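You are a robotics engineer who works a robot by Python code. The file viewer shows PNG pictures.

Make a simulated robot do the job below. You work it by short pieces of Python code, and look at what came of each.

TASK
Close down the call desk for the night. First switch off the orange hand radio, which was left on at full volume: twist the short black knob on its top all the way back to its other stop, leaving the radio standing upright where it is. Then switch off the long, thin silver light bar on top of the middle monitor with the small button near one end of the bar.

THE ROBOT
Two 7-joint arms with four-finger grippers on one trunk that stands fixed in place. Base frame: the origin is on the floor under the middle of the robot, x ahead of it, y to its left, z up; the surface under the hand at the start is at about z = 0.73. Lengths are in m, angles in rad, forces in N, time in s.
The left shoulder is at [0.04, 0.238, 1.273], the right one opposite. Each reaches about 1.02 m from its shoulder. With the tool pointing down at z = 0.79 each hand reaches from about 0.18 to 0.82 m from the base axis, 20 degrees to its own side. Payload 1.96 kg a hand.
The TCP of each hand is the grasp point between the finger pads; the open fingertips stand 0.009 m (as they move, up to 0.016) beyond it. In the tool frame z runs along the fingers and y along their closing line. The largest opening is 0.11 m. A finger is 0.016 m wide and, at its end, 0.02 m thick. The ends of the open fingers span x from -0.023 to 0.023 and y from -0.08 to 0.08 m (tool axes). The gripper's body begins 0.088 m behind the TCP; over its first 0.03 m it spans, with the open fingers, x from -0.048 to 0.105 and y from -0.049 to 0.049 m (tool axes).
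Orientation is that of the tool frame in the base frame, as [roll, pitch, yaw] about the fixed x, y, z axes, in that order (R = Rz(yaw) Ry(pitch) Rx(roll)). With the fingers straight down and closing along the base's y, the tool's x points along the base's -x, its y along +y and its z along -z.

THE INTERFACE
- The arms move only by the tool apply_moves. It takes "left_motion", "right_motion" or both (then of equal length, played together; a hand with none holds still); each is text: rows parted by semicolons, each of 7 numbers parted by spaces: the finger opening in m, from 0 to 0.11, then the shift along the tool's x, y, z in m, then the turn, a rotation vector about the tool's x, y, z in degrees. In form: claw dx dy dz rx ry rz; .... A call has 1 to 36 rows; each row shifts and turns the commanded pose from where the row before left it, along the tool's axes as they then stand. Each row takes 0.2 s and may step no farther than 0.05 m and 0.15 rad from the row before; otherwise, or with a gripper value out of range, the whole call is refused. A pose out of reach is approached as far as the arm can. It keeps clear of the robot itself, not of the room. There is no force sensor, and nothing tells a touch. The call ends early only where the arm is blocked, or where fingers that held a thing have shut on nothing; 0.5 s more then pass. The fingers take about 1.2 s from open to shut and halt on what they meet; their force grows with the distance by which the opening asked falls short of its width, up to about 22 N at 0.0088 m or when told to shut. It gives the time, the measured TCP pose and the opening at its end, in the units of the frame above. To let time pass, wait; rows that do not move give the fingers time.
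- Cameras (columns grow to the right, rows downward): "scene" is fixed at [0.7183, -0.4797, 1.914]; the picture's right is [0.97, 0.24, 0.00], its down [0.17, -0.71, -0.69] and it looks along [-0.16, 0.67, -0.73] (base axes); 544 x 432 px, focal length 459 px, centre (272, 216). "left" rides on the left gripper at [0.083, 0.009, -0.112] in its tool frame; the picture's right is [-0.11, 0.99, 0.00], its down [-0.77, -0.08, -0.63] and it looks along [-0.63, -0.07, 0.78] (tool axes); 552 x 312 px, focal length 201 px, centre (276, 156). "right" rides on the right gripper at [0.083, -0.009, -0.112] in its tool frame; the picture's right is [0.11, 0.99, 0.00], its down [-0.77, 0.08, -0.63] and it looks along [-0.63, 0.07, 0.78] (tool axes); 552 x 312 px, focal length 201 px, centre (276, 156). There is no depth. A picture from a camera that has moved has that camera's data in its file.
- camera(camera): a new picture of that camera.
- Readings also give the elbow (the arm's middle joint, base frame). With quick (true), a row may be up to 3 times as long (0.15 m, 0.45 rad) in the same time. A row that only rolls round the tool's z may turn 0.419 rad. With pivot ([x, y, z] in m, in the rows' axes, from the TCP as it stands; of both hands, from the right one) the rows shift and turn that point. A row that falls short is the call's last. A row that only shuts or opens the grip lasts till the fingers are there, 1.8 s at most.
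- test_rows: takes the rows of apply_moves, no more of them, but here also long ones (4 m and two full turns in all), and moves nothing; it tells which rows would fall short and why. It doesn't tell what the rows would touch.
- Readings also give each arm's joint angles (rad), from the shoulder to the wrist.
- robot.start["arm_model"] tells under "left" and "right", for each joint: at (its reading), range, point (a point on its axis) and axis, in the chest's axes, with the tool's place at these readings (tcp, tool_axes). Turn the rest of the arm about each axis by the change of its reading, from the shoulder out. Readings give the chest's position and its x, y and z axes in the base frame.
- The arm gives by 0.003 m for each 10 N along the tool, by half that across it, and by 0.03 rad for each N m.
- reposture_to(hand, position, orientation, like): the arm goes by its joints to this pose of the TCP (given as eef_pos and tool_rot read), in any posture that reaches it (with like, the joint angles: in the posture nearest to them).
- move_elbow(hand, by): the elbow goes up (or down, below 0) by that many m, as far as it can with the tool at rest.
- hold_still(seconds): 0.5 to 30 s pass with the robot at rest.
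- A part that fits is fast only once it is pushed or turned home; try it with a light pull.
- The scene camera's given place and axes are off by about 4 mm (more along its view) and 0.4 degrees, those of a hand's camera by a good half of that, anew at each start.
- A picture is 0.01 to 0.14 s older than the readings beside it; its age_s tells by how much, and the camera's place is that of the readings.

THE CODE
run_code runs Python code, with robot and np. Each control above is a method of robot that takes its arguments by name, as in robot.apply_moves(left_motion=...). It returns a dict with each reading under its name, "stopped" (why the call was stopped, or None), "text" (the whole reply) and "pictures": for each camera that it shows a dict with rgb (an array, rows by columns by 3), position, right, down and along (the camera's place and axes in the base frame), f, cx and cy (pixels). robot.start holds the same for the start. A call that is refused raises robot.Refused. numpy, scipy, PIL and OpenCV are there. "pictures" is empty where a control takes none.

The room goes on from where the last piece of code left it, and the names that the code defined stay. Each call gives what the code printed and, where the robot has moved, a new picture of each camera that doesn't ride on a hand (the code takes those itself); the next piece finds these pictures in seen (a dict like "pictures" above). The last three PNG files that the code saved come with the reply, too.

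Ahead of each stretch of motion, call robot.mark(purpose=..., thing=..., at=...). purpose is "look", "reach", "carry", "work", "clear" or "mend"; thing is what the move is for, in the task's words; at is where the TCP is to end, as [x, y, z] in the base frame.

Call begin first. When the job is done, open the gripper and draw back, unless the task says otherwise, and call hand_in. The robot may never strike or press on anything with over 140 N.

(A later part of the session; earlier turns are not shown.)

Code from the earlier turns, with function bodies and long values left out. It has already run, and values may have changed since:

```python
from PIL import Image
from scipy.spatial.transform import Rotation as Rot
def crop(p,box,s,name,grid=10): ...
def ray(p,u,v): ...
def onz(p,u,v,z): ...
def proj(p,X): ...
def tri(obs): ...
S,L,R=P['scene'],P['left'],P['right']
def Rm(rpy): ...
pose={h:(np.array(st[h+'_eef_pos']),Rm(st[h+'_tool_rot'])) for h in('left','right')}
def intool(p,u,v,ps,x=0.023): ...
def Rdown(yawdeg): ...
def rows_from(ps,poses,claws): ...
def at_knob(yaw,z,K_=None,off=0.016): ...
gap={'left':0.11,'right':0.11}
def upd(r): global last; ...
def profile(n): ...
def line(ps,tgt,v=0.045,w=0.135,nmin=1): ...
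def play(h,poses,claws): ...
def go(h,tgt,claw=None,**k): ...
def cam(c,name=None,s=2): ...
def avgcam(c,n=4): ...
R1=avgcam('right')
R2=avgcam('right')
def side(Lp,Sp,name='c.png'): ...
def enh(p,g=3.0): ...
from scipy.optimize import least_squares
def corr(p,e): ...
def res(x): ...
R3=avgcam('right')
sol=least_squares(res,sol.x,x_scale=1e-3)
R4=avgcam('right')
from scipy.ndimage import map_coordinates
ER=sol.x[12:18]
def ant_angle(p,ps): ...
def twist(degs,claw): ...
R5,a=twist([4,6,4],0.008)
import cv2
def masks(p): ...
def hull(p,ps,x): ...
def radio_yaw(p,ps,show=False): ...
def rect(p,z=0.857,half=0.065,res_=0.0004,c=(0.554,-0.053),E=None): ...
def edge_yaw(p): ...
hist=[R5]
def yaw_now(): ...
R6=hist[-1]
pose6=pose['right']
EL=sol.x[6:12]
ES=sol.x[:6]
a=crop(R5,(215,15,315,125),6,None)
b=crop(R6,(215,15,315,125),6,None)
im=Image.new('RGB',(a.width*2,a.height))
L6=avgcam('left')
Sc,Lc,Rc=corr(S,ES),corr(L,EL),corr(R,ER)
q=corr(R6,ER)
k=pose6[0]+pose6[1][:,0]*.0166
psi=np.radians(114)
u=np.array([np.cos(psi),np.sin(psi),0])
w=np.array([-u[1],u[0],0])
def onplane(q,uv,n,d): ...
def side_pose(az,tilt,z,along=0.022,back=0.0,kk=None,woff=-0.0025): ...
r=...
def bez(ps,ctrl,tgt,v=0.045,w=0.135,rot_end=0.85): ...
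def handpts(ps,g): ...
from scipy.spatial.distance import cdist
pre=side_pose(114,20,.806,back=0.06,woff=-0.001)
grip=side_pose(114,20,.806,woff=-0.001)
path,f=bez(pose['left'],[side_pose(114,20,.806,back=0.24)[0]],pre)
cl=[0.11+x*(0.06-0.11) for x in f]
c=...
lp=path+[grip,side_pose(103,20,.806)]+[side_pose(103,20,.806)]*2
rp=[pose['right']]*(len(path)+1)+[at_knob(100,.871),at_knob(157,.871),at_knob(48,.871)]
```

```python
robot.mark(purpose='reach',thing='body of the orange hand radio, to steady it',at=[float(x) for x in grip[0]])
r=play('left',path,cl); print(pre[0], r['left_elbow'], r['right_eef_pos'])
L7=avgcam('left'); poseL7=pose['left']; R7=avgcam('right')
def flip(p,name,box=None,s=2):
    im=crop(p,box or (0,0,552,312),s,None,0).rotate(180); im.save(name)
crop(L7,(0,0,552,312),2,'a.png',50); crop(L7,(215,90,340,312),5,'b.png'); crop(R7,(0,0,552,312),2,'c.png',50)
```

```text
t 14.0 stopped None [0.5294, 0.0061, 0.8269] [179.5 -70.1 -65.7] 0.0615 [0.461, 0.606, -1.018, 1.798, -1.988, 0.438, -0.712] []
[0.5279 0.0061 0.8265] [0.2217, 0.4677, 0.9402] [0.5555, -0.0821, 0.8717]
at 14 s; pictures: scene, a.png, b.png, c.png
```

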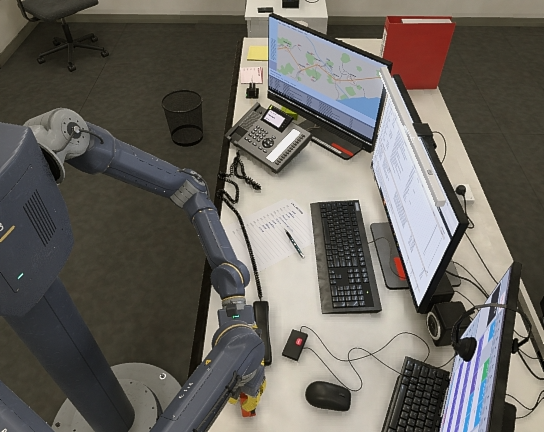

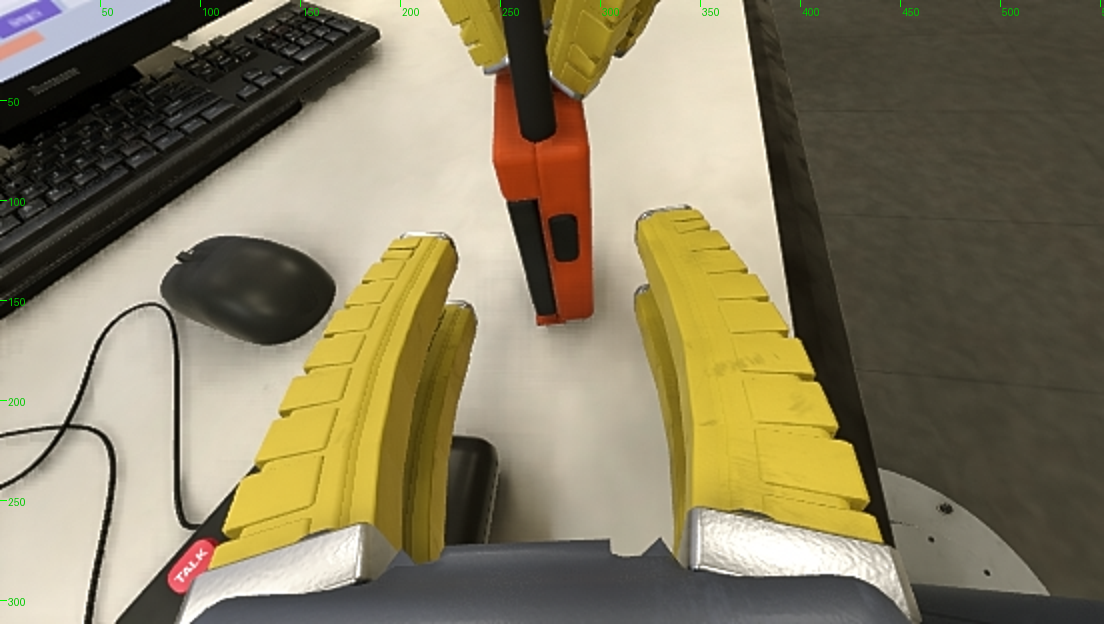

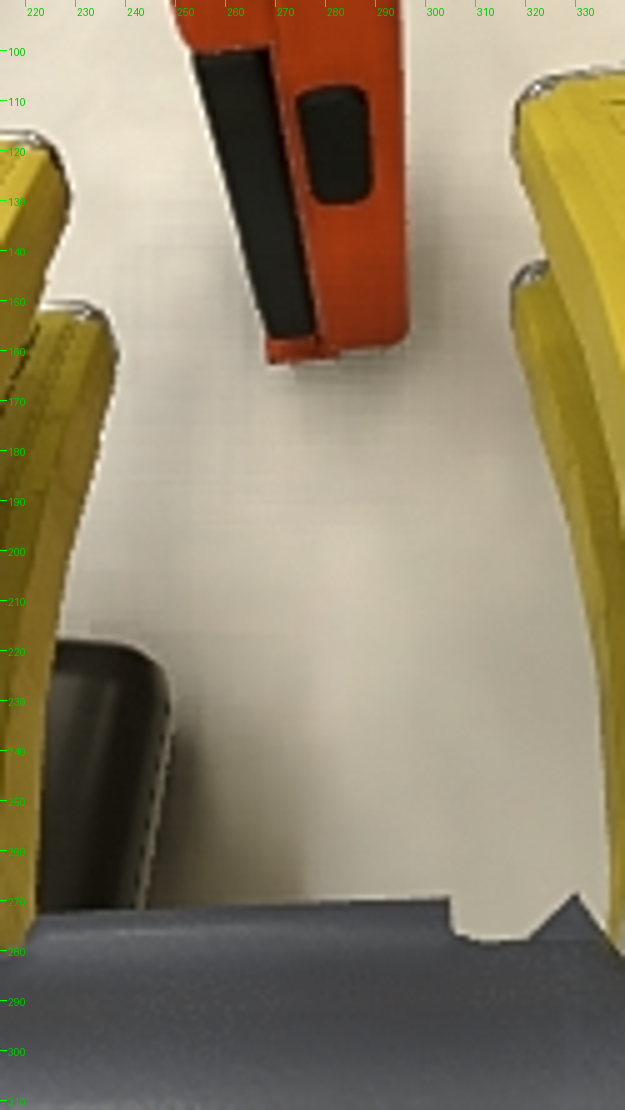

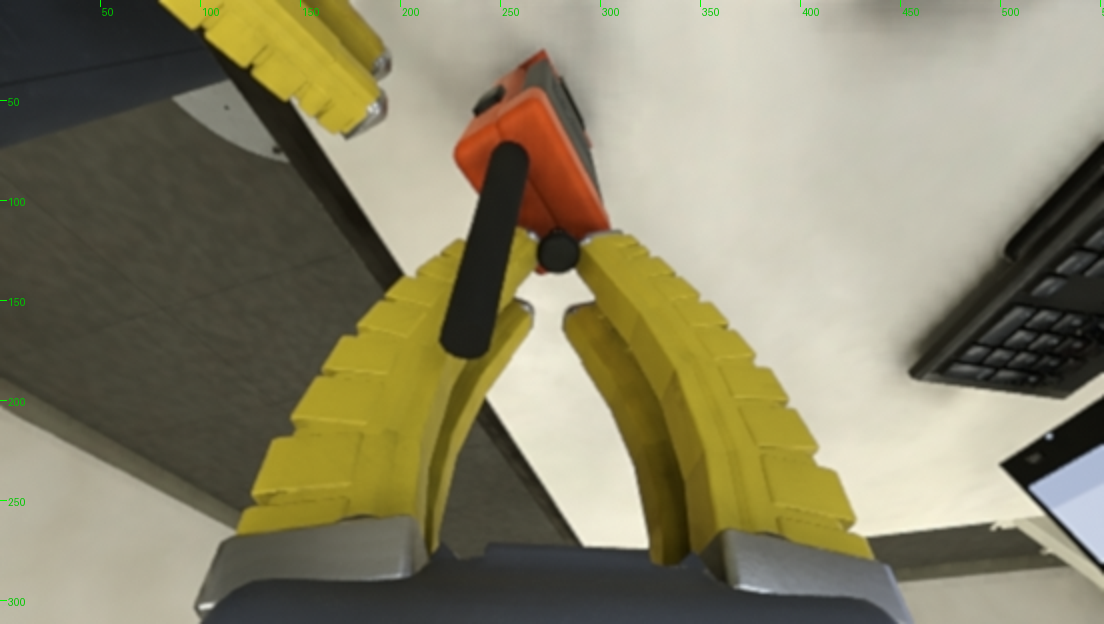

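```python
crop(L7,(215,0,330,110),9,'a.png')
q=corr(L7,EL)
for uv in [(247,81),(294.5,77),(252.5,100),(295.5,100),(268.5,162),(296.8,158),(281.5,107.5),(283,130.5)]:
    print(uv,onplane(q,uv,u,0.040))
for uv,x in [((229,127),.015),((317.5,117),.015),((238.5,160),-.015),((317,151),-.015)]:
    t=intool(q,*uv,poseL7,x); X=poseL7[0]+poseL7[1]@t; print(t,(X-k)@w)
```

```text
(247, 81) [ 0.04   -0.0181  0.8569]
(294.5, 77) [0.04   0.0139 0.856 ]
(252.5, 100) [ 0.04   -0.0178  0.8398]
(295.5, 100) [0.04   0.0142 0.8355]
(268.5, 162) [ 0.04   -0.0182  0.7452]
(296.8, 158) [0.04   0.0143 0.7489]
(281.5, 107.5) [0.04   0.0031 0.8292]
(283, 130.5) [0.04   0.0023 0.8003]
[ 0.015  -0.0324  0.0119] -0.03476719239352007
[0.015  0.0302 0.0141] 0.027799917361120495
[-0.015  -0.0322  0.011 ] -0.034577597134192076
[-0.015   0.0304  0.0141] 0.02809918688651516
at 14 s; pictures: a.png
```

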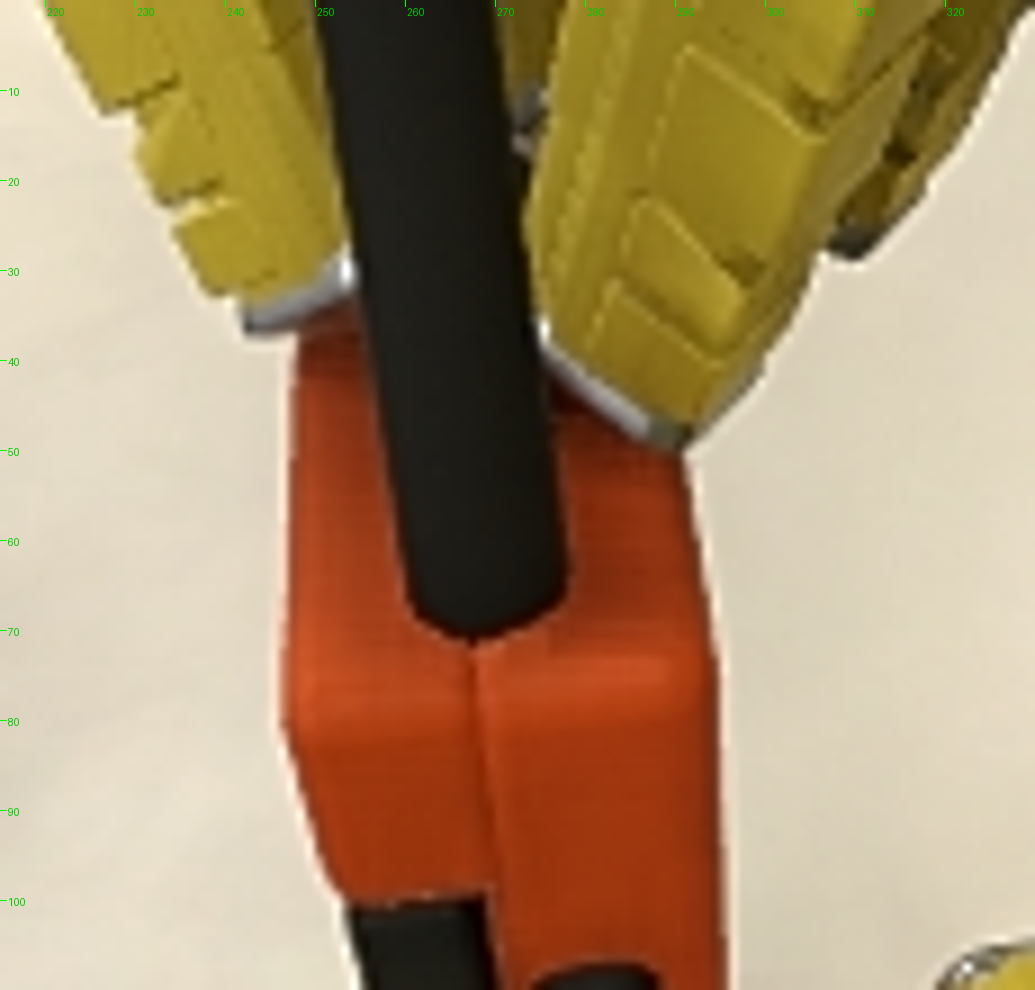

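```python
qr=corr(R7,ER); ps=pose['right']
for uv in [(288,49),(242.5,36.5),(275,39.5),(254,32)]:
    t=intool(q,*uv,ps,0.0225); print(t,ps[0]+ps[1]@t)
print(tri([(q,242.5,36.5),(qr,310.5,115)]))
print('ant base',tri([(q,269.2,65.3),(qr,254.7,79.5)]))
print('seam edge',tri([(q,268.3,77),(qr,248.5,62.5)]))
print('batt corner',tri([(q,268.7,99),(qr,255,56)]))
print('bottom corner',tri([(q,268.5,162.3),(qr,272,23.5)]))
```

```text
[ 0.0225 -0.0182  0.0108] [ 0.5421 -0.0565  0.8609]
[0.0225 0.0236 0.0108] [ 0.583  -0.0647  0.8608]
[ 0.0225 -0.0076  0.0063] [ 0.5524 -0.0586  0.8653]
[0.0225 0.0108 0.0048] [ 0.5705 -0.0622  0.8668]
(array([ 0.5824, -0.0651,  0.861 ]), [array([ 0.9, -0.6]), array([ 0.9, -0.9])])
ant base (array([ 0.5486, -0.039 ,  0.8594]), [array([ 1.2, -0.8]), array([ 1.1, -1.3])])
seam edge (array([ 0.546 , -0.0299,  0.8571]), [array([ 0.9, -0.6]), array([ 0.8, -1. ])])
batt corner (array([ 0.5484, -0.0308,  0.8364]), [array([ 1.5, -0.8]), array([ 1.3, -1.6])])
bottom corner (array([ 0.559 , -0.0231,  0.7435]), [array([ 0.7, -0.3]), array([ 0.6, -0.8])])
at 14 s; pictures: none, as the robot has not moved
```

```python
grip=side_pose(114,20,.807,along=0.029,woff=-0.0013)
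ps_,s_=line(pose['left'],grip,v=0.02)
r=play('left',ps_,[0.06+t*(0.048-0.06) for t in s_]); print(grip[0])
L8=avgcam('left'); R8=avgcam('right')
crop(L8,(150,0,400,312),3,'a.png',20); crop(R8,(150,0,350,150),6,'b.png')
```

```text
t 15.3 stopped None [0.548, -0.0394, 0.8059] [-179.2  -69.8  -66.5] 0.0496 [0.482, 0.485, -1.035, 1.681, -2.042, 0.436, -0.709] []
[ 0.5482 -0.0389  0.807 ]
at 15 s; pictures: scene, a.png, b.png
```

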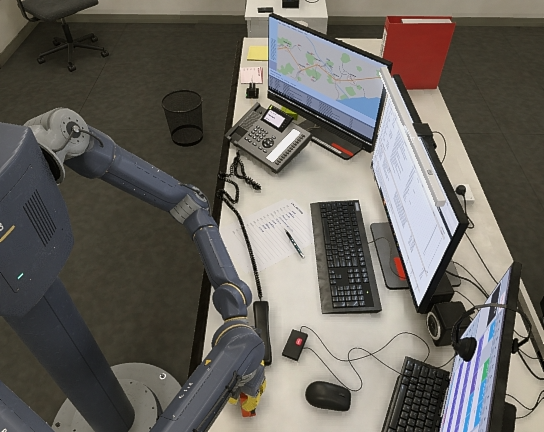

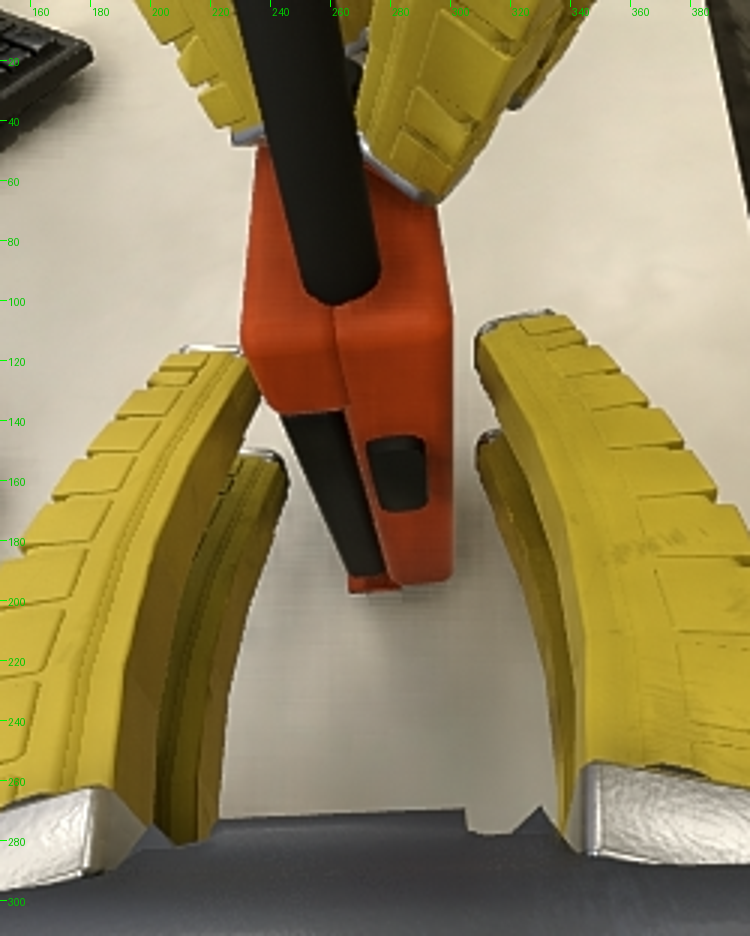

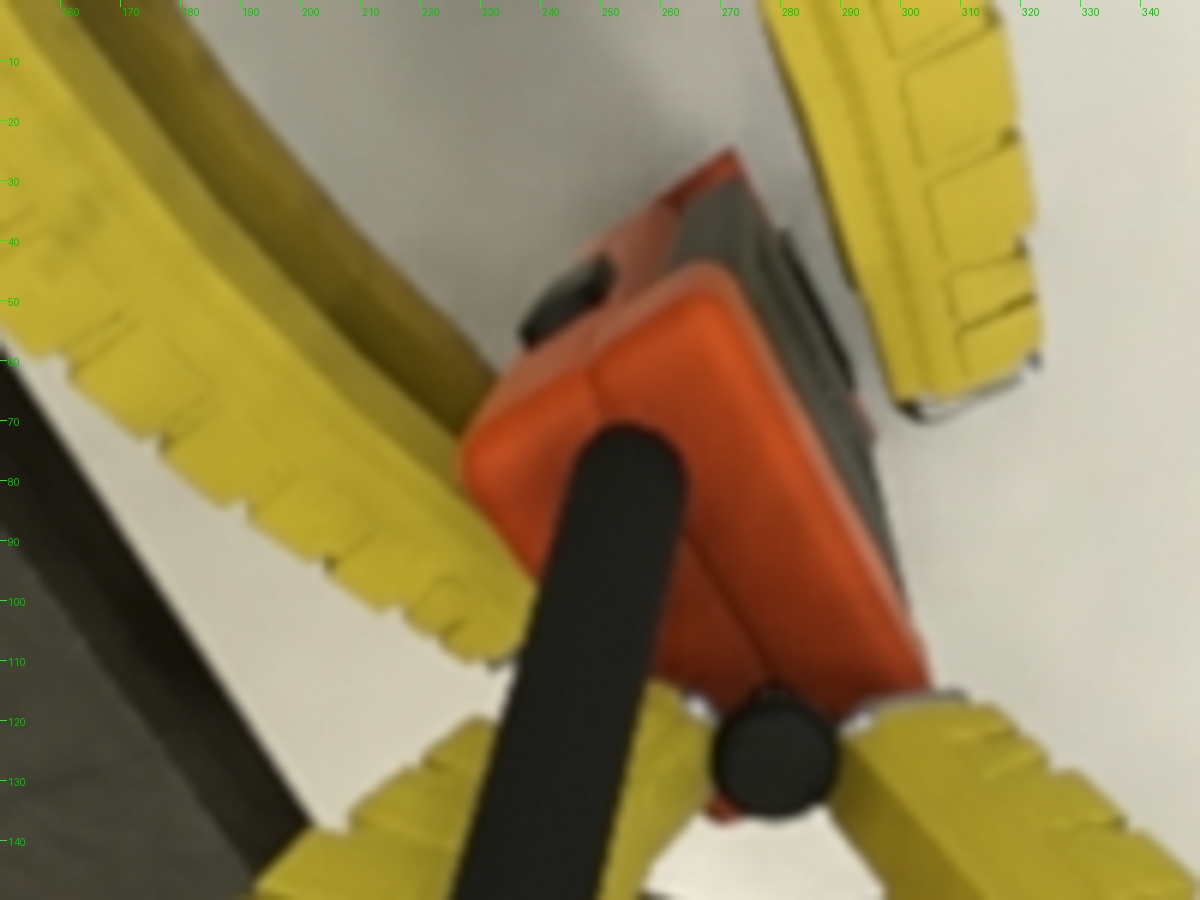

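```python
r=play('left',[pose['left']],[0.024])
L9=avgcam('left'); R9=avgcam('right'); print(edge_yaw(R9))
def about(ps,c,deg,dz=0):
    Z=Rot.from_euler('z',deg,degrees=True).as_matrix(); return (c+Z@(ps[0]-c)+np.array([0,0,dz]),Z@ps[1])
def both(lp,lc,rp,rc):
    r=robot.apply_moves(left_motion=rows_from(pose['left'],lp,lc),right_motion=rows_from(pose['right'],rp,rc)); upd(r); gap['left']=lc[-1]; gap['right']=rc[-1]
    for h in('left','right'): print(h,r['time'],r['stopped'],r[h+'_eef_pos'],np.degrees(r[h+'_tool_rot']).round(1),r[h+'_finger_gap'])
    return r
if 0.027<r['left_finger_gap']<0.038:
    robot.mark(purpose='work',thing='black knob of the orange hand radio',at=[float(x) for x in at_knob(156,0.872)[0]])
    k=pose['right'][0]+pose['right'][1][:,0]*.0165
    f=profile(8)
    r=both([about(pose['left'],k,-10.5*t) for t in f],[0.024]*8,[about(pose['right'],k,40*t) for t in f],[0.008]*8)
L10=avgcam('left'); R10=avgcam('right')
def pair(a,b,name):
    im=Image.new('RGB',(a.width+b.width,max(a.height,b.height))); im.paste(a,(0,0)); im.paste(b,(a.width,0)); im.save(name)
pair(crop(L9,(190,0,350,220),4,None,20),crop(L10,(190,0,350,220),4,None,20),'a.png')
pair(crop(R9,(190,0,350,190),4,None,20),crop(R10,(190,0,350,190),4,None,20),'b.png')
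```

```text
t 20.4 stopped None [0.548, -0.0392, 0.8057] [-179.2  -69.8  -66.6] 0.0317 [0.482, 0.487, -1.037, 1.681, -2.04, 0.436, -0.71] []
98.0
left 23.2 None [0.5508, -0.0381, 0.8063] [-178.9  -70.4  -77.4] 0.0324
right 23.2 None [0.567, -0.0829, 0.8718] [179.7   0.2 118.9] 0.0108
at 24 s; pictures: scene, a.png, b.png
```

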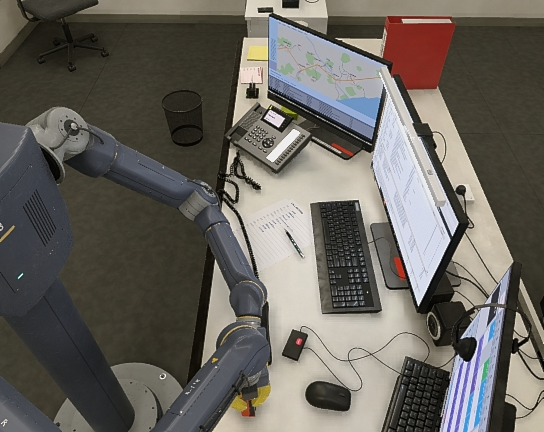

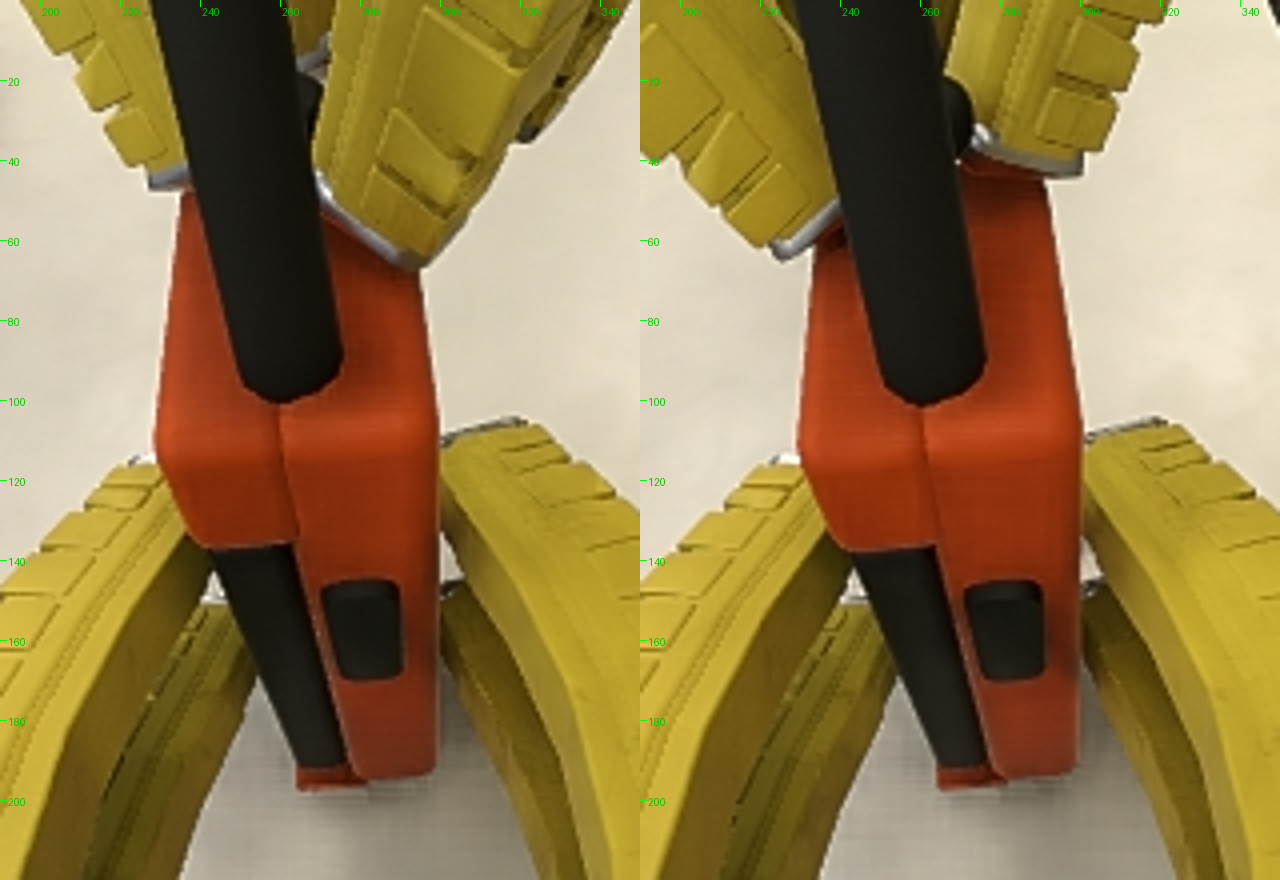

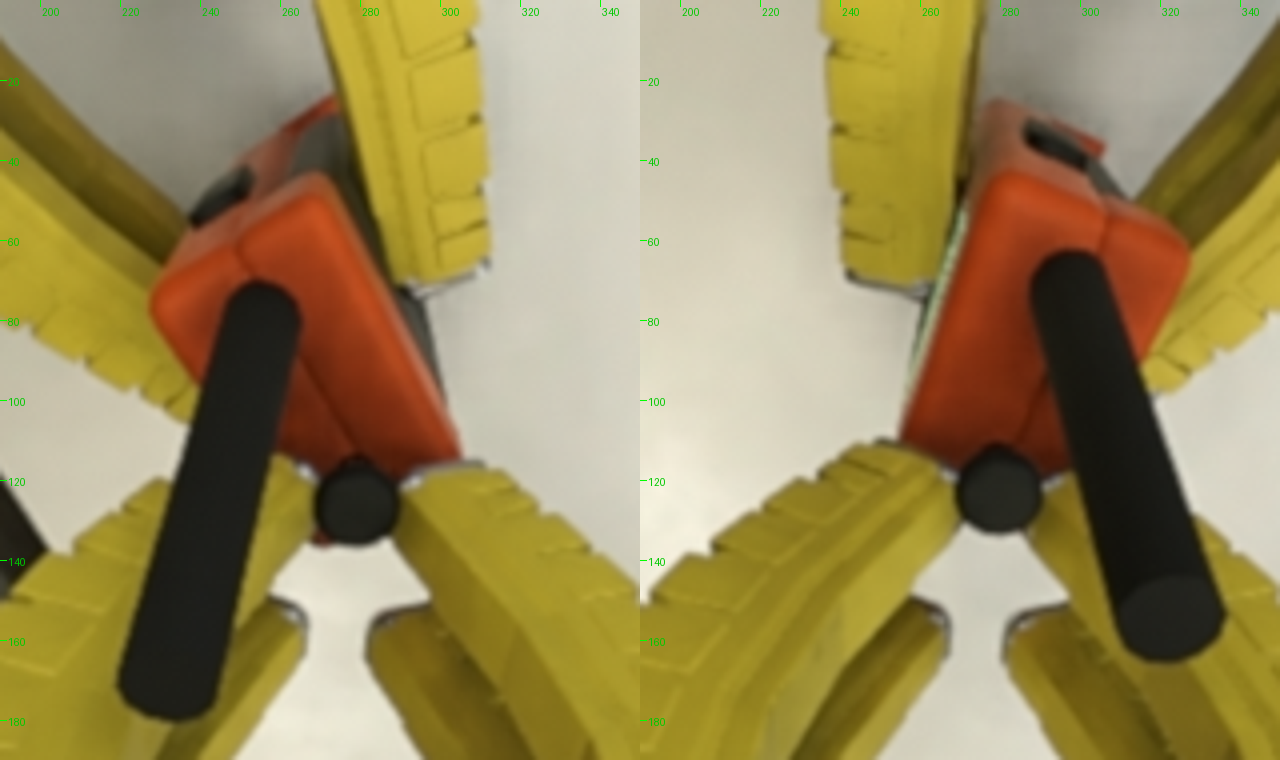

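```python
R10=avgcam('right',24); L10=avgcam('left',24)
def knobzoom(p,c,s=12,h=14):
    M=np.array([[1/s,0,c[0]-h-.5],[0,1/s,c[1]-h-.5]],np.float32)
    a=cv2.warpAffine(p['rgb'].astype(np.float32),M,(2*h*s,2*h*s),flags=cv2.INTER_CUBIC|cv2.WARP_INVERSE_MAP).mean(2)
    m=np.median(a[(h-5)*s:(h+5)*s,(h-5)*s:(h+5)*s])
    return np.clip(128+(a-m)*12,0,255).astype(np.uint8)
t=[knobzoom(p,c) for p,c in[(R3,(277.2,126.3)),(R4,(279.2,126.5)),(R5,(279.2,126.3)),(R7,(279.2,126.3)),(R9,(279.2,126.3)),(R10,(279.8,123))]]
Image.fromarray(np.vstack([np.hstack(t[:3]),np.hstack(t[3:])])).save('a.png')
crop(enh(L10,2.5),(240,0,310,60),15,'b.png')
pair(crop(R9,(245,100,315,175),9,None),crop(R10,(245,100,315,175),9,None),'c.png')
```

```text
at 29 s; pictures: a.png, b.png, c.png
```

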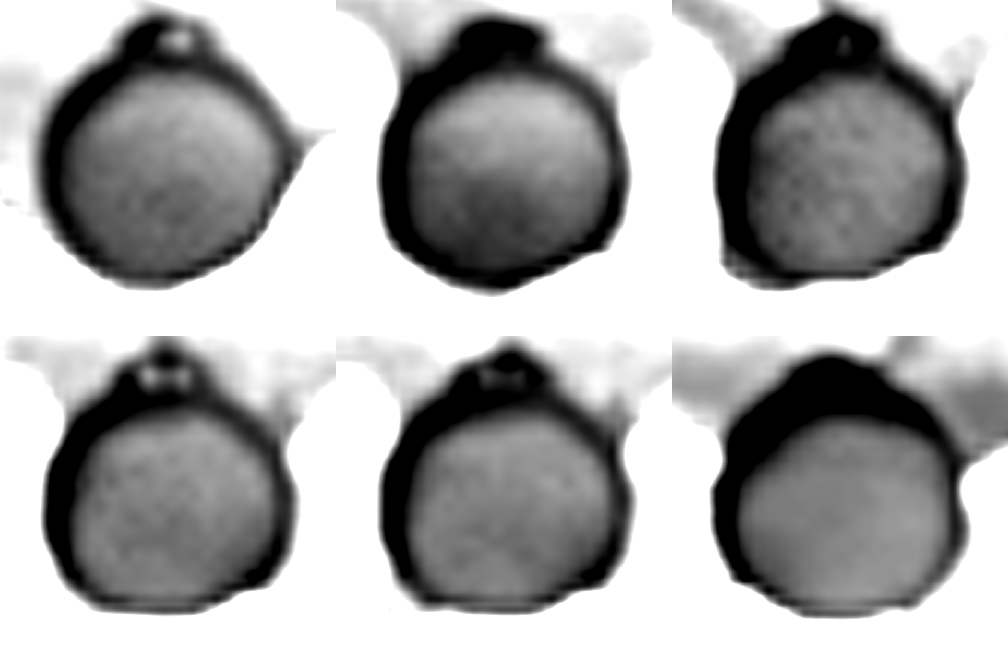

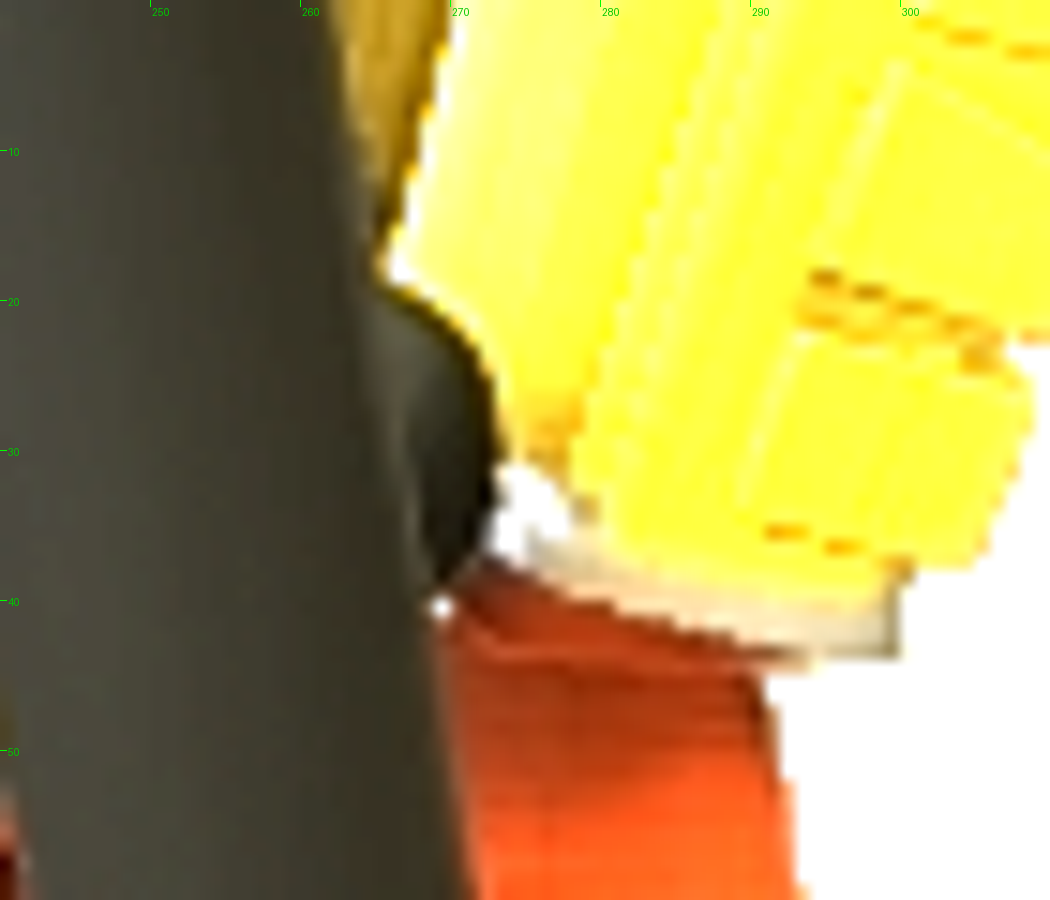

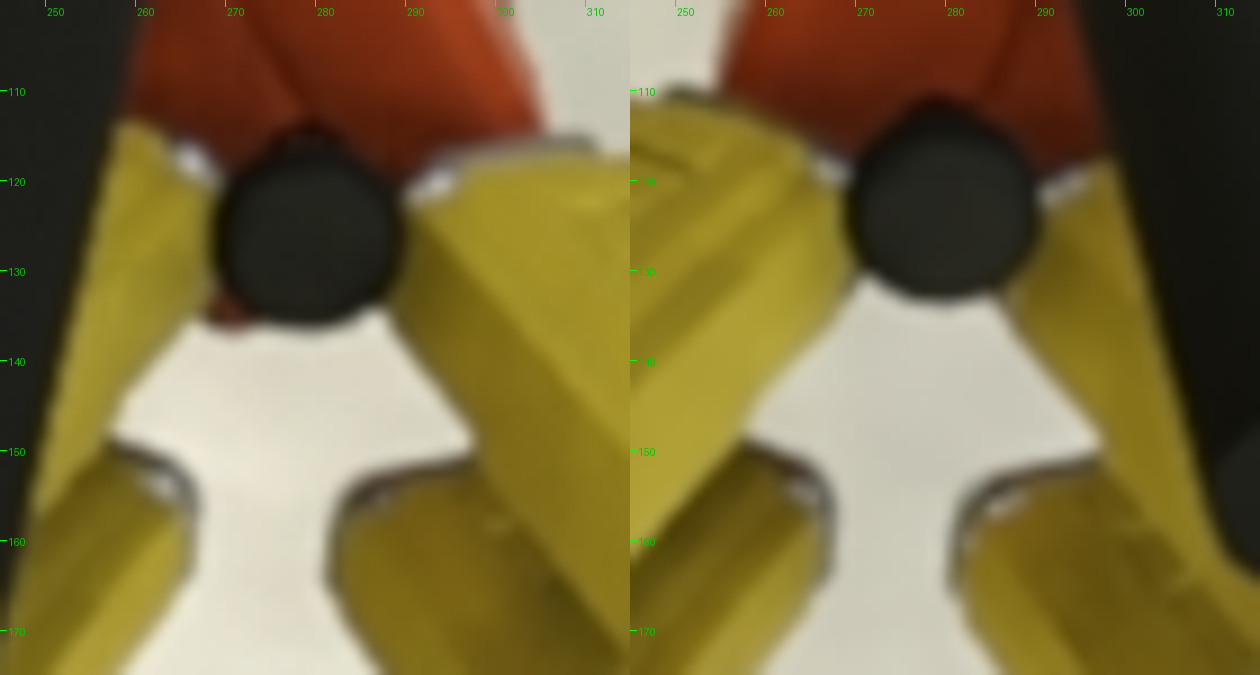

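```python
def knob_px(p,c=(279.5,125)):
    a=p['rgb'][...,0].astype(float); c=np.array(c,float)
    for it in range(4):
        pts=[]
        for th in np.radians(np.r_[np.arange(-50,231,6)]):
            rr=np.arange(5,15,0.1); v=map_coordinates(a,[c[1]-.5+rr*np.sin(th),c[0]-.5+rr*np.cos(th)],order=1)
            i=np.argmax(v>v[:10].mean()+22)
            if i==0: continue
            j=min(i+20,len(rr)-1); thr=(v[:10].mean()+v[j])/2; i=np.argmax(v>thr); pts.append(c+rr[i]*np.array([np.cos(th),np.sin(th)]))
        pts=np.array(pts); s=least_squares(lambda x:np.linalg.norm(pts-x[:2],axis=1)-x[2],[*c,10.5],loss='soft_l1',f_scale=.3); c=s.x[:2]
    return s.x
for p in(R3,R4,R5,R6,R7,R9,R10): print(knob_px(p))
r=robot.apply_moves(right_motion='0.008 0.003 0 0 0 0 0'); upd(r); print(r['right_eef_pos'],r['right_finger_gap'],r['left_eef_pos'],r['time'])
R11=avgcam('right',2); L11=avgcam('left',2); print(knob_px(R11))
pair(crop(R10,(235,40,335,175),6,None),crop(R11,(235,40,335,175),6,None),'a.png')
pair(crop(L10,(190,0,350,220),4,None,20),crop(L11,(190,0,350,220),4,None,20),'b.png')
```

```text
[277.0165 126.2307  10.9808]
[278.9674 126.4208  11.325 ]
[279.0562 126.2428  11.214 ]
[279.1946 125.7988  11.1799]
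[279.2549 125.7807  11.2373]
[279.2568 125.7707  11.2526]
[279.8068 122.7002  11.2959]
[0.5659, -0.0802, 0.8729] 0.0108 [0.5516, -0.0371, 0.806] 31.9
[279.8069 122.7296  11.2927]
at 32 s; pictures: scene, a.png, b.png
```

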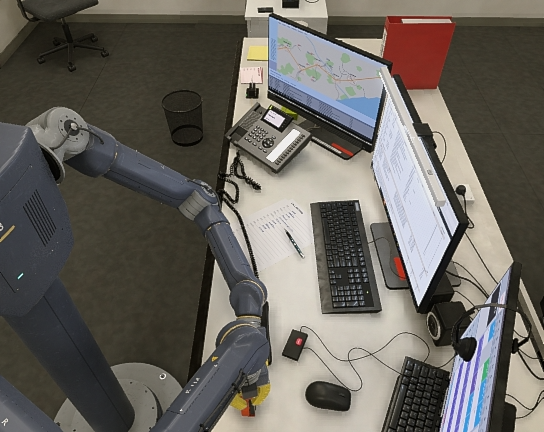

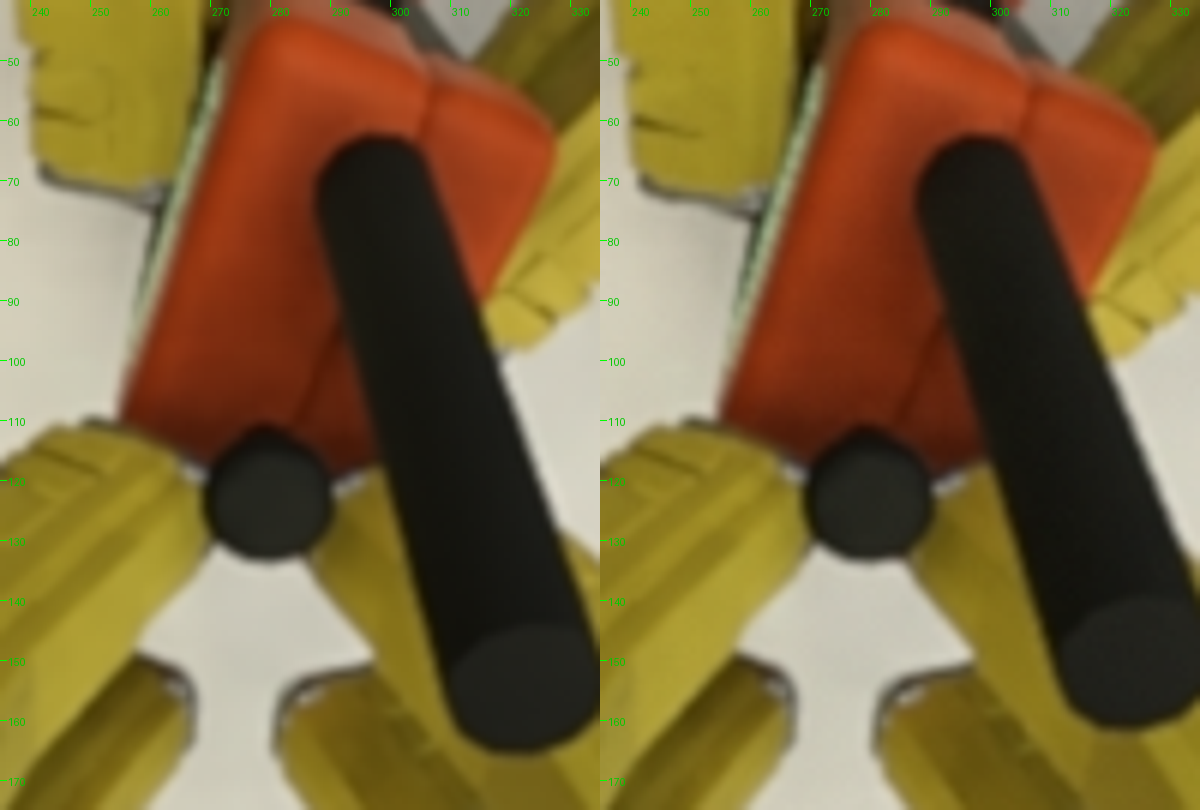

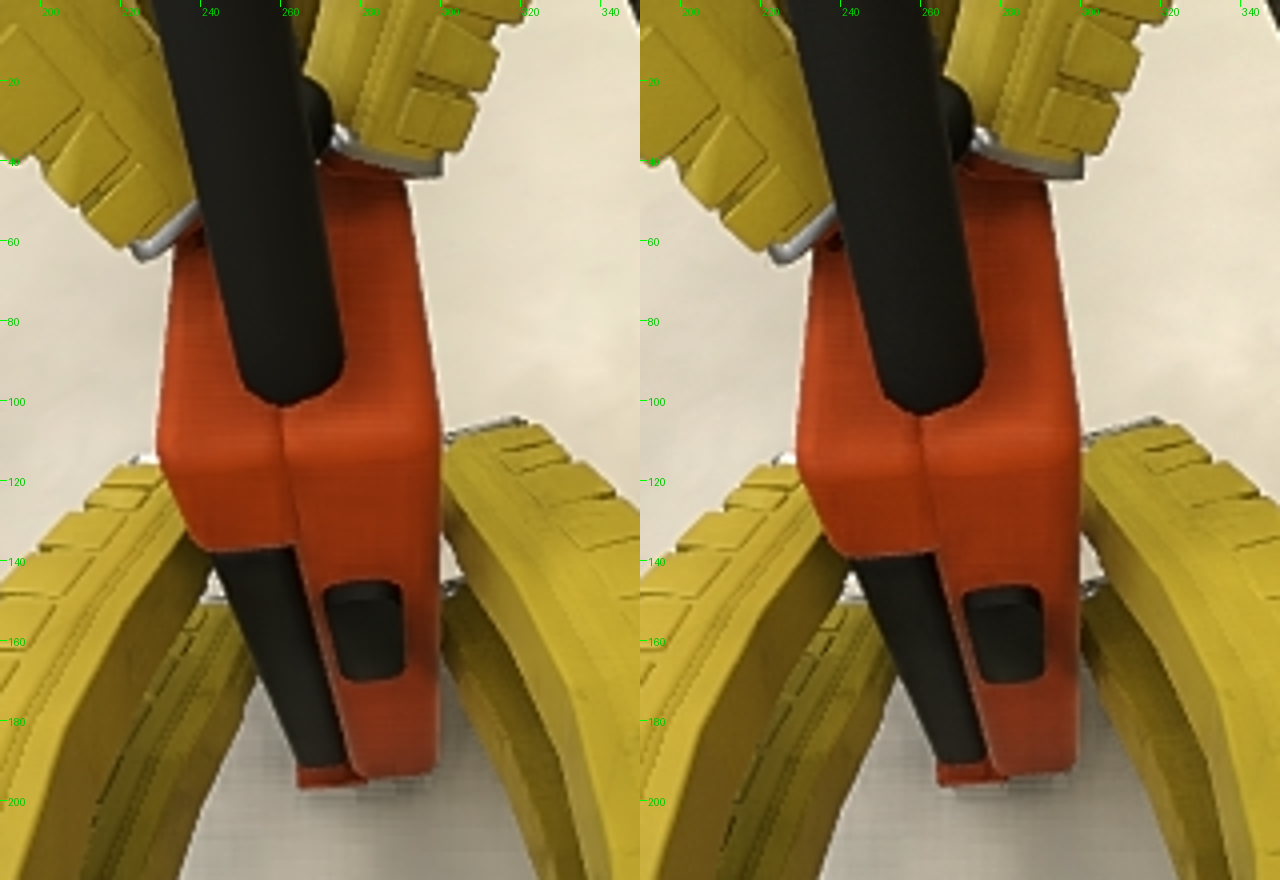

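```python
def twist(degs,claw,px=0.0165):
    rows='; '.join('%.4f 0 0 0 0 0 %.3f'%(claw,-d) for d in degs)
    r=robot.apply_moves(right_motion=rows,pivot=[px,0,0]); upd(r); gap['right']=claw
    print('t',r['time'],r['stopped'],'pivot',pose['right'][0]+pose['right'][1][:,0]*px,np.degrees(r['right_tool_rot']).round(1),r['right_finger_gap'],'left',r['left_eef_pos'],r['left_finger_gap'])
twist([4,6,4],0.008,0.017)
R12=avgcam('right',2); L12=avgcam('left',2); print(knob_px(R12))
pair(crop(R11,(235,40,335,175),6,None),crop(R12,(235,40,335,175),6,None),'a.png')
pair(crop(L11,(190,0,350,220),4,None,20),crop(L12,(190,0,350,220),4,None,20),'b.png')
```

```text
t 35.1 None pivot [ 0.5582 -0.0646  0.8726] [179.8   0.5 132.8] 0.0108 left [0.5515, -0.0371, 0.8061] 0.0333
[279.9708 122.8067  11.4204]
at 35 s; pictures: scene, a.png, b.png
```

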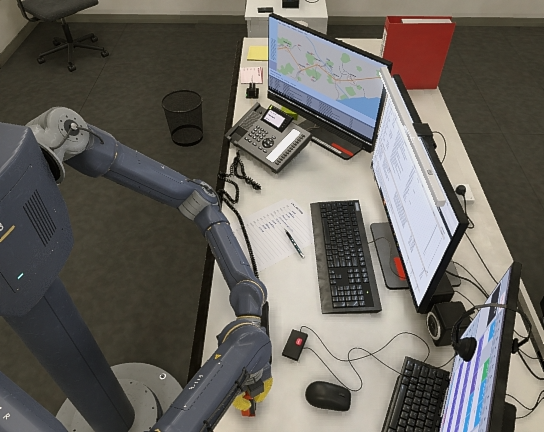

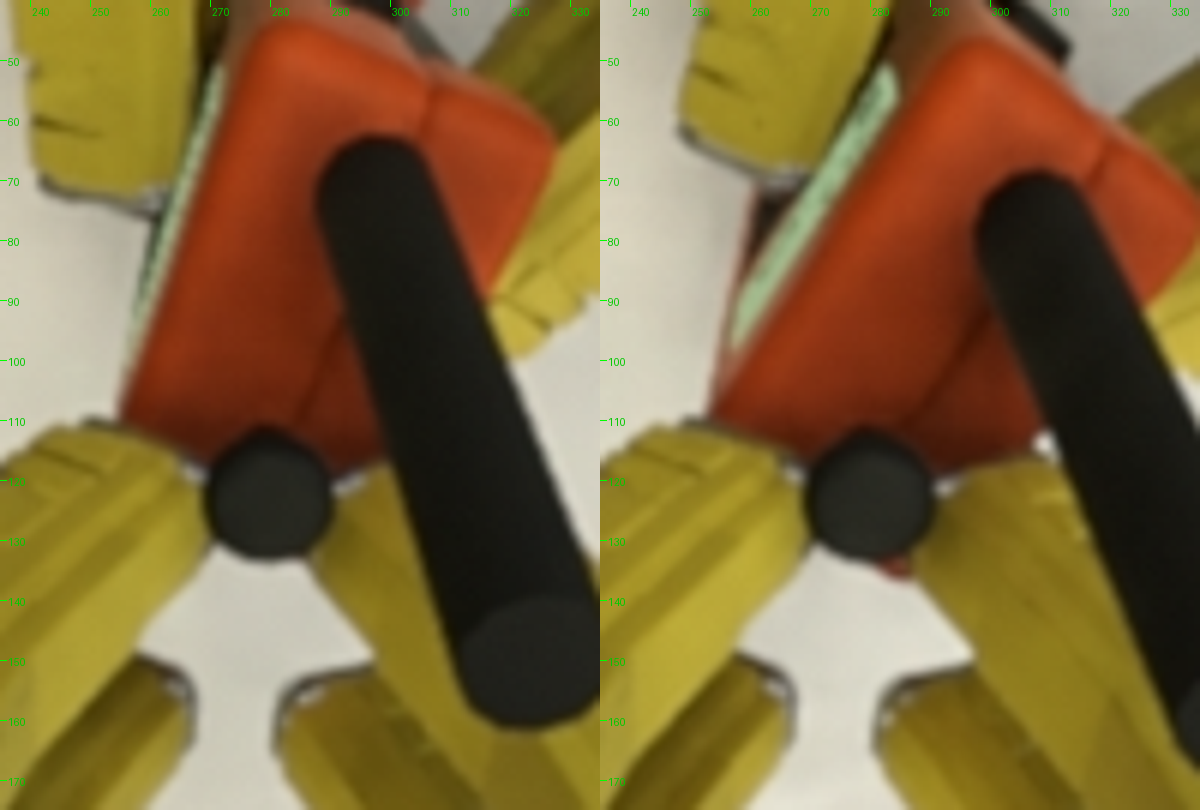

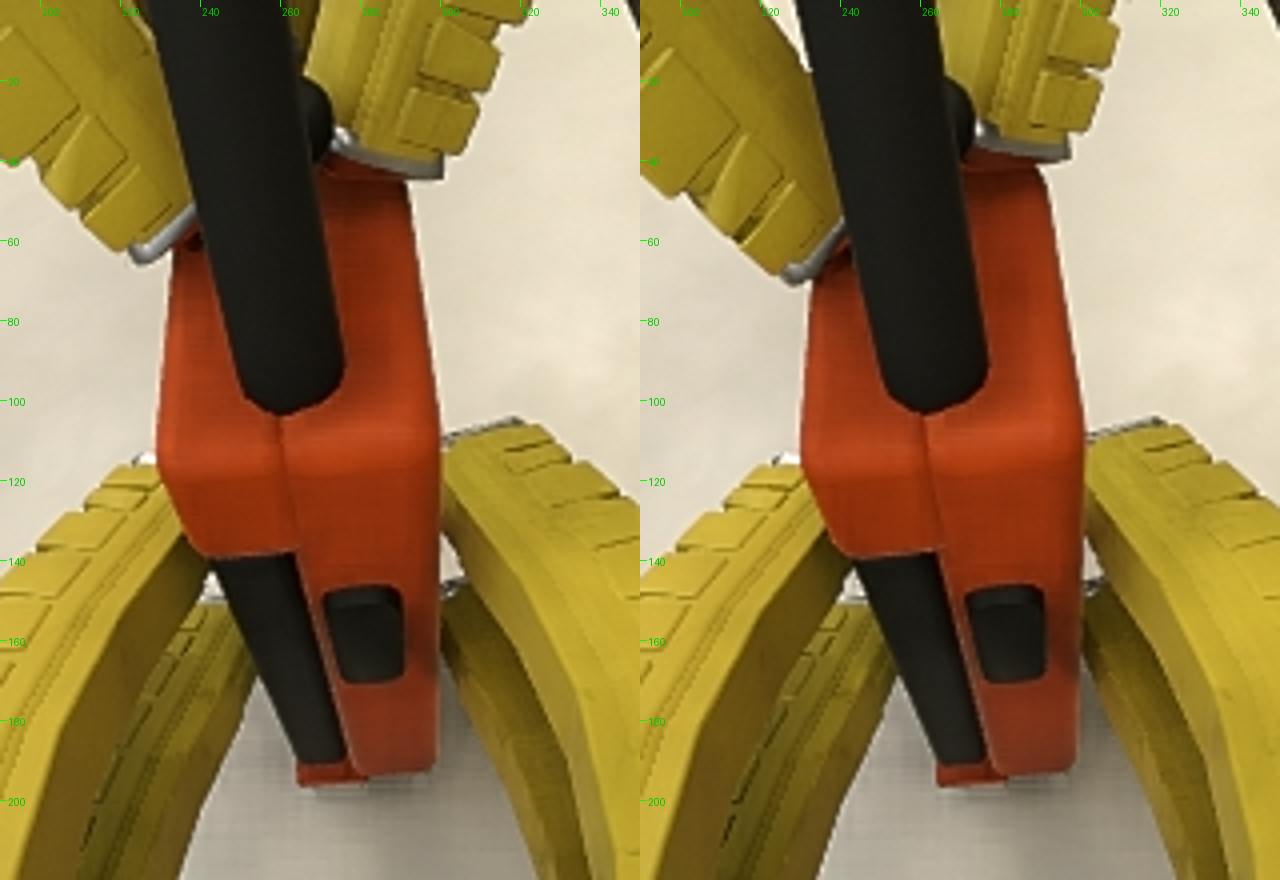

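```python
rows='; '.join('0.008 %.5f 0 0 0 0 %.2f'%(dx,-d) for dx,d in[(-.001,4),(-.001,7),(0,7),(0,5)])
r=robot.apply_moves(right_motion=rows,pivot=[0.017,0,0]); upd(r)
print(r['time'],r['stopped'],pose['right'][0]+pose['right'][1][:,0]*.017,np.degrees(r['right_tool_rot']),r['right_finger_gap'],r['left_eef_pos'])
R13=avgcam('right',2); L13=avgcam('left',2); pose13=pose['right']; print(knob_px(R13))
pair(crop(R12,(235,30,355,185),5,None),crop(R13,(235,30,355,185),5,None),'a.png')
pair(crop(L12,(190,0,350,220),4,None,20),crop(L13,(190,0,350,220),4,None,20),'b.png')
```

```text
38.6 None [ 0.5599 -0.0659  0.8717] [179.9087   0.5157 156.1883] 0.0111 [0.5524, -0.0378, 0.8058]
[279.8589 123.1521  11.5238]
at 39 s; pictures: scene, a.png, b.png
```

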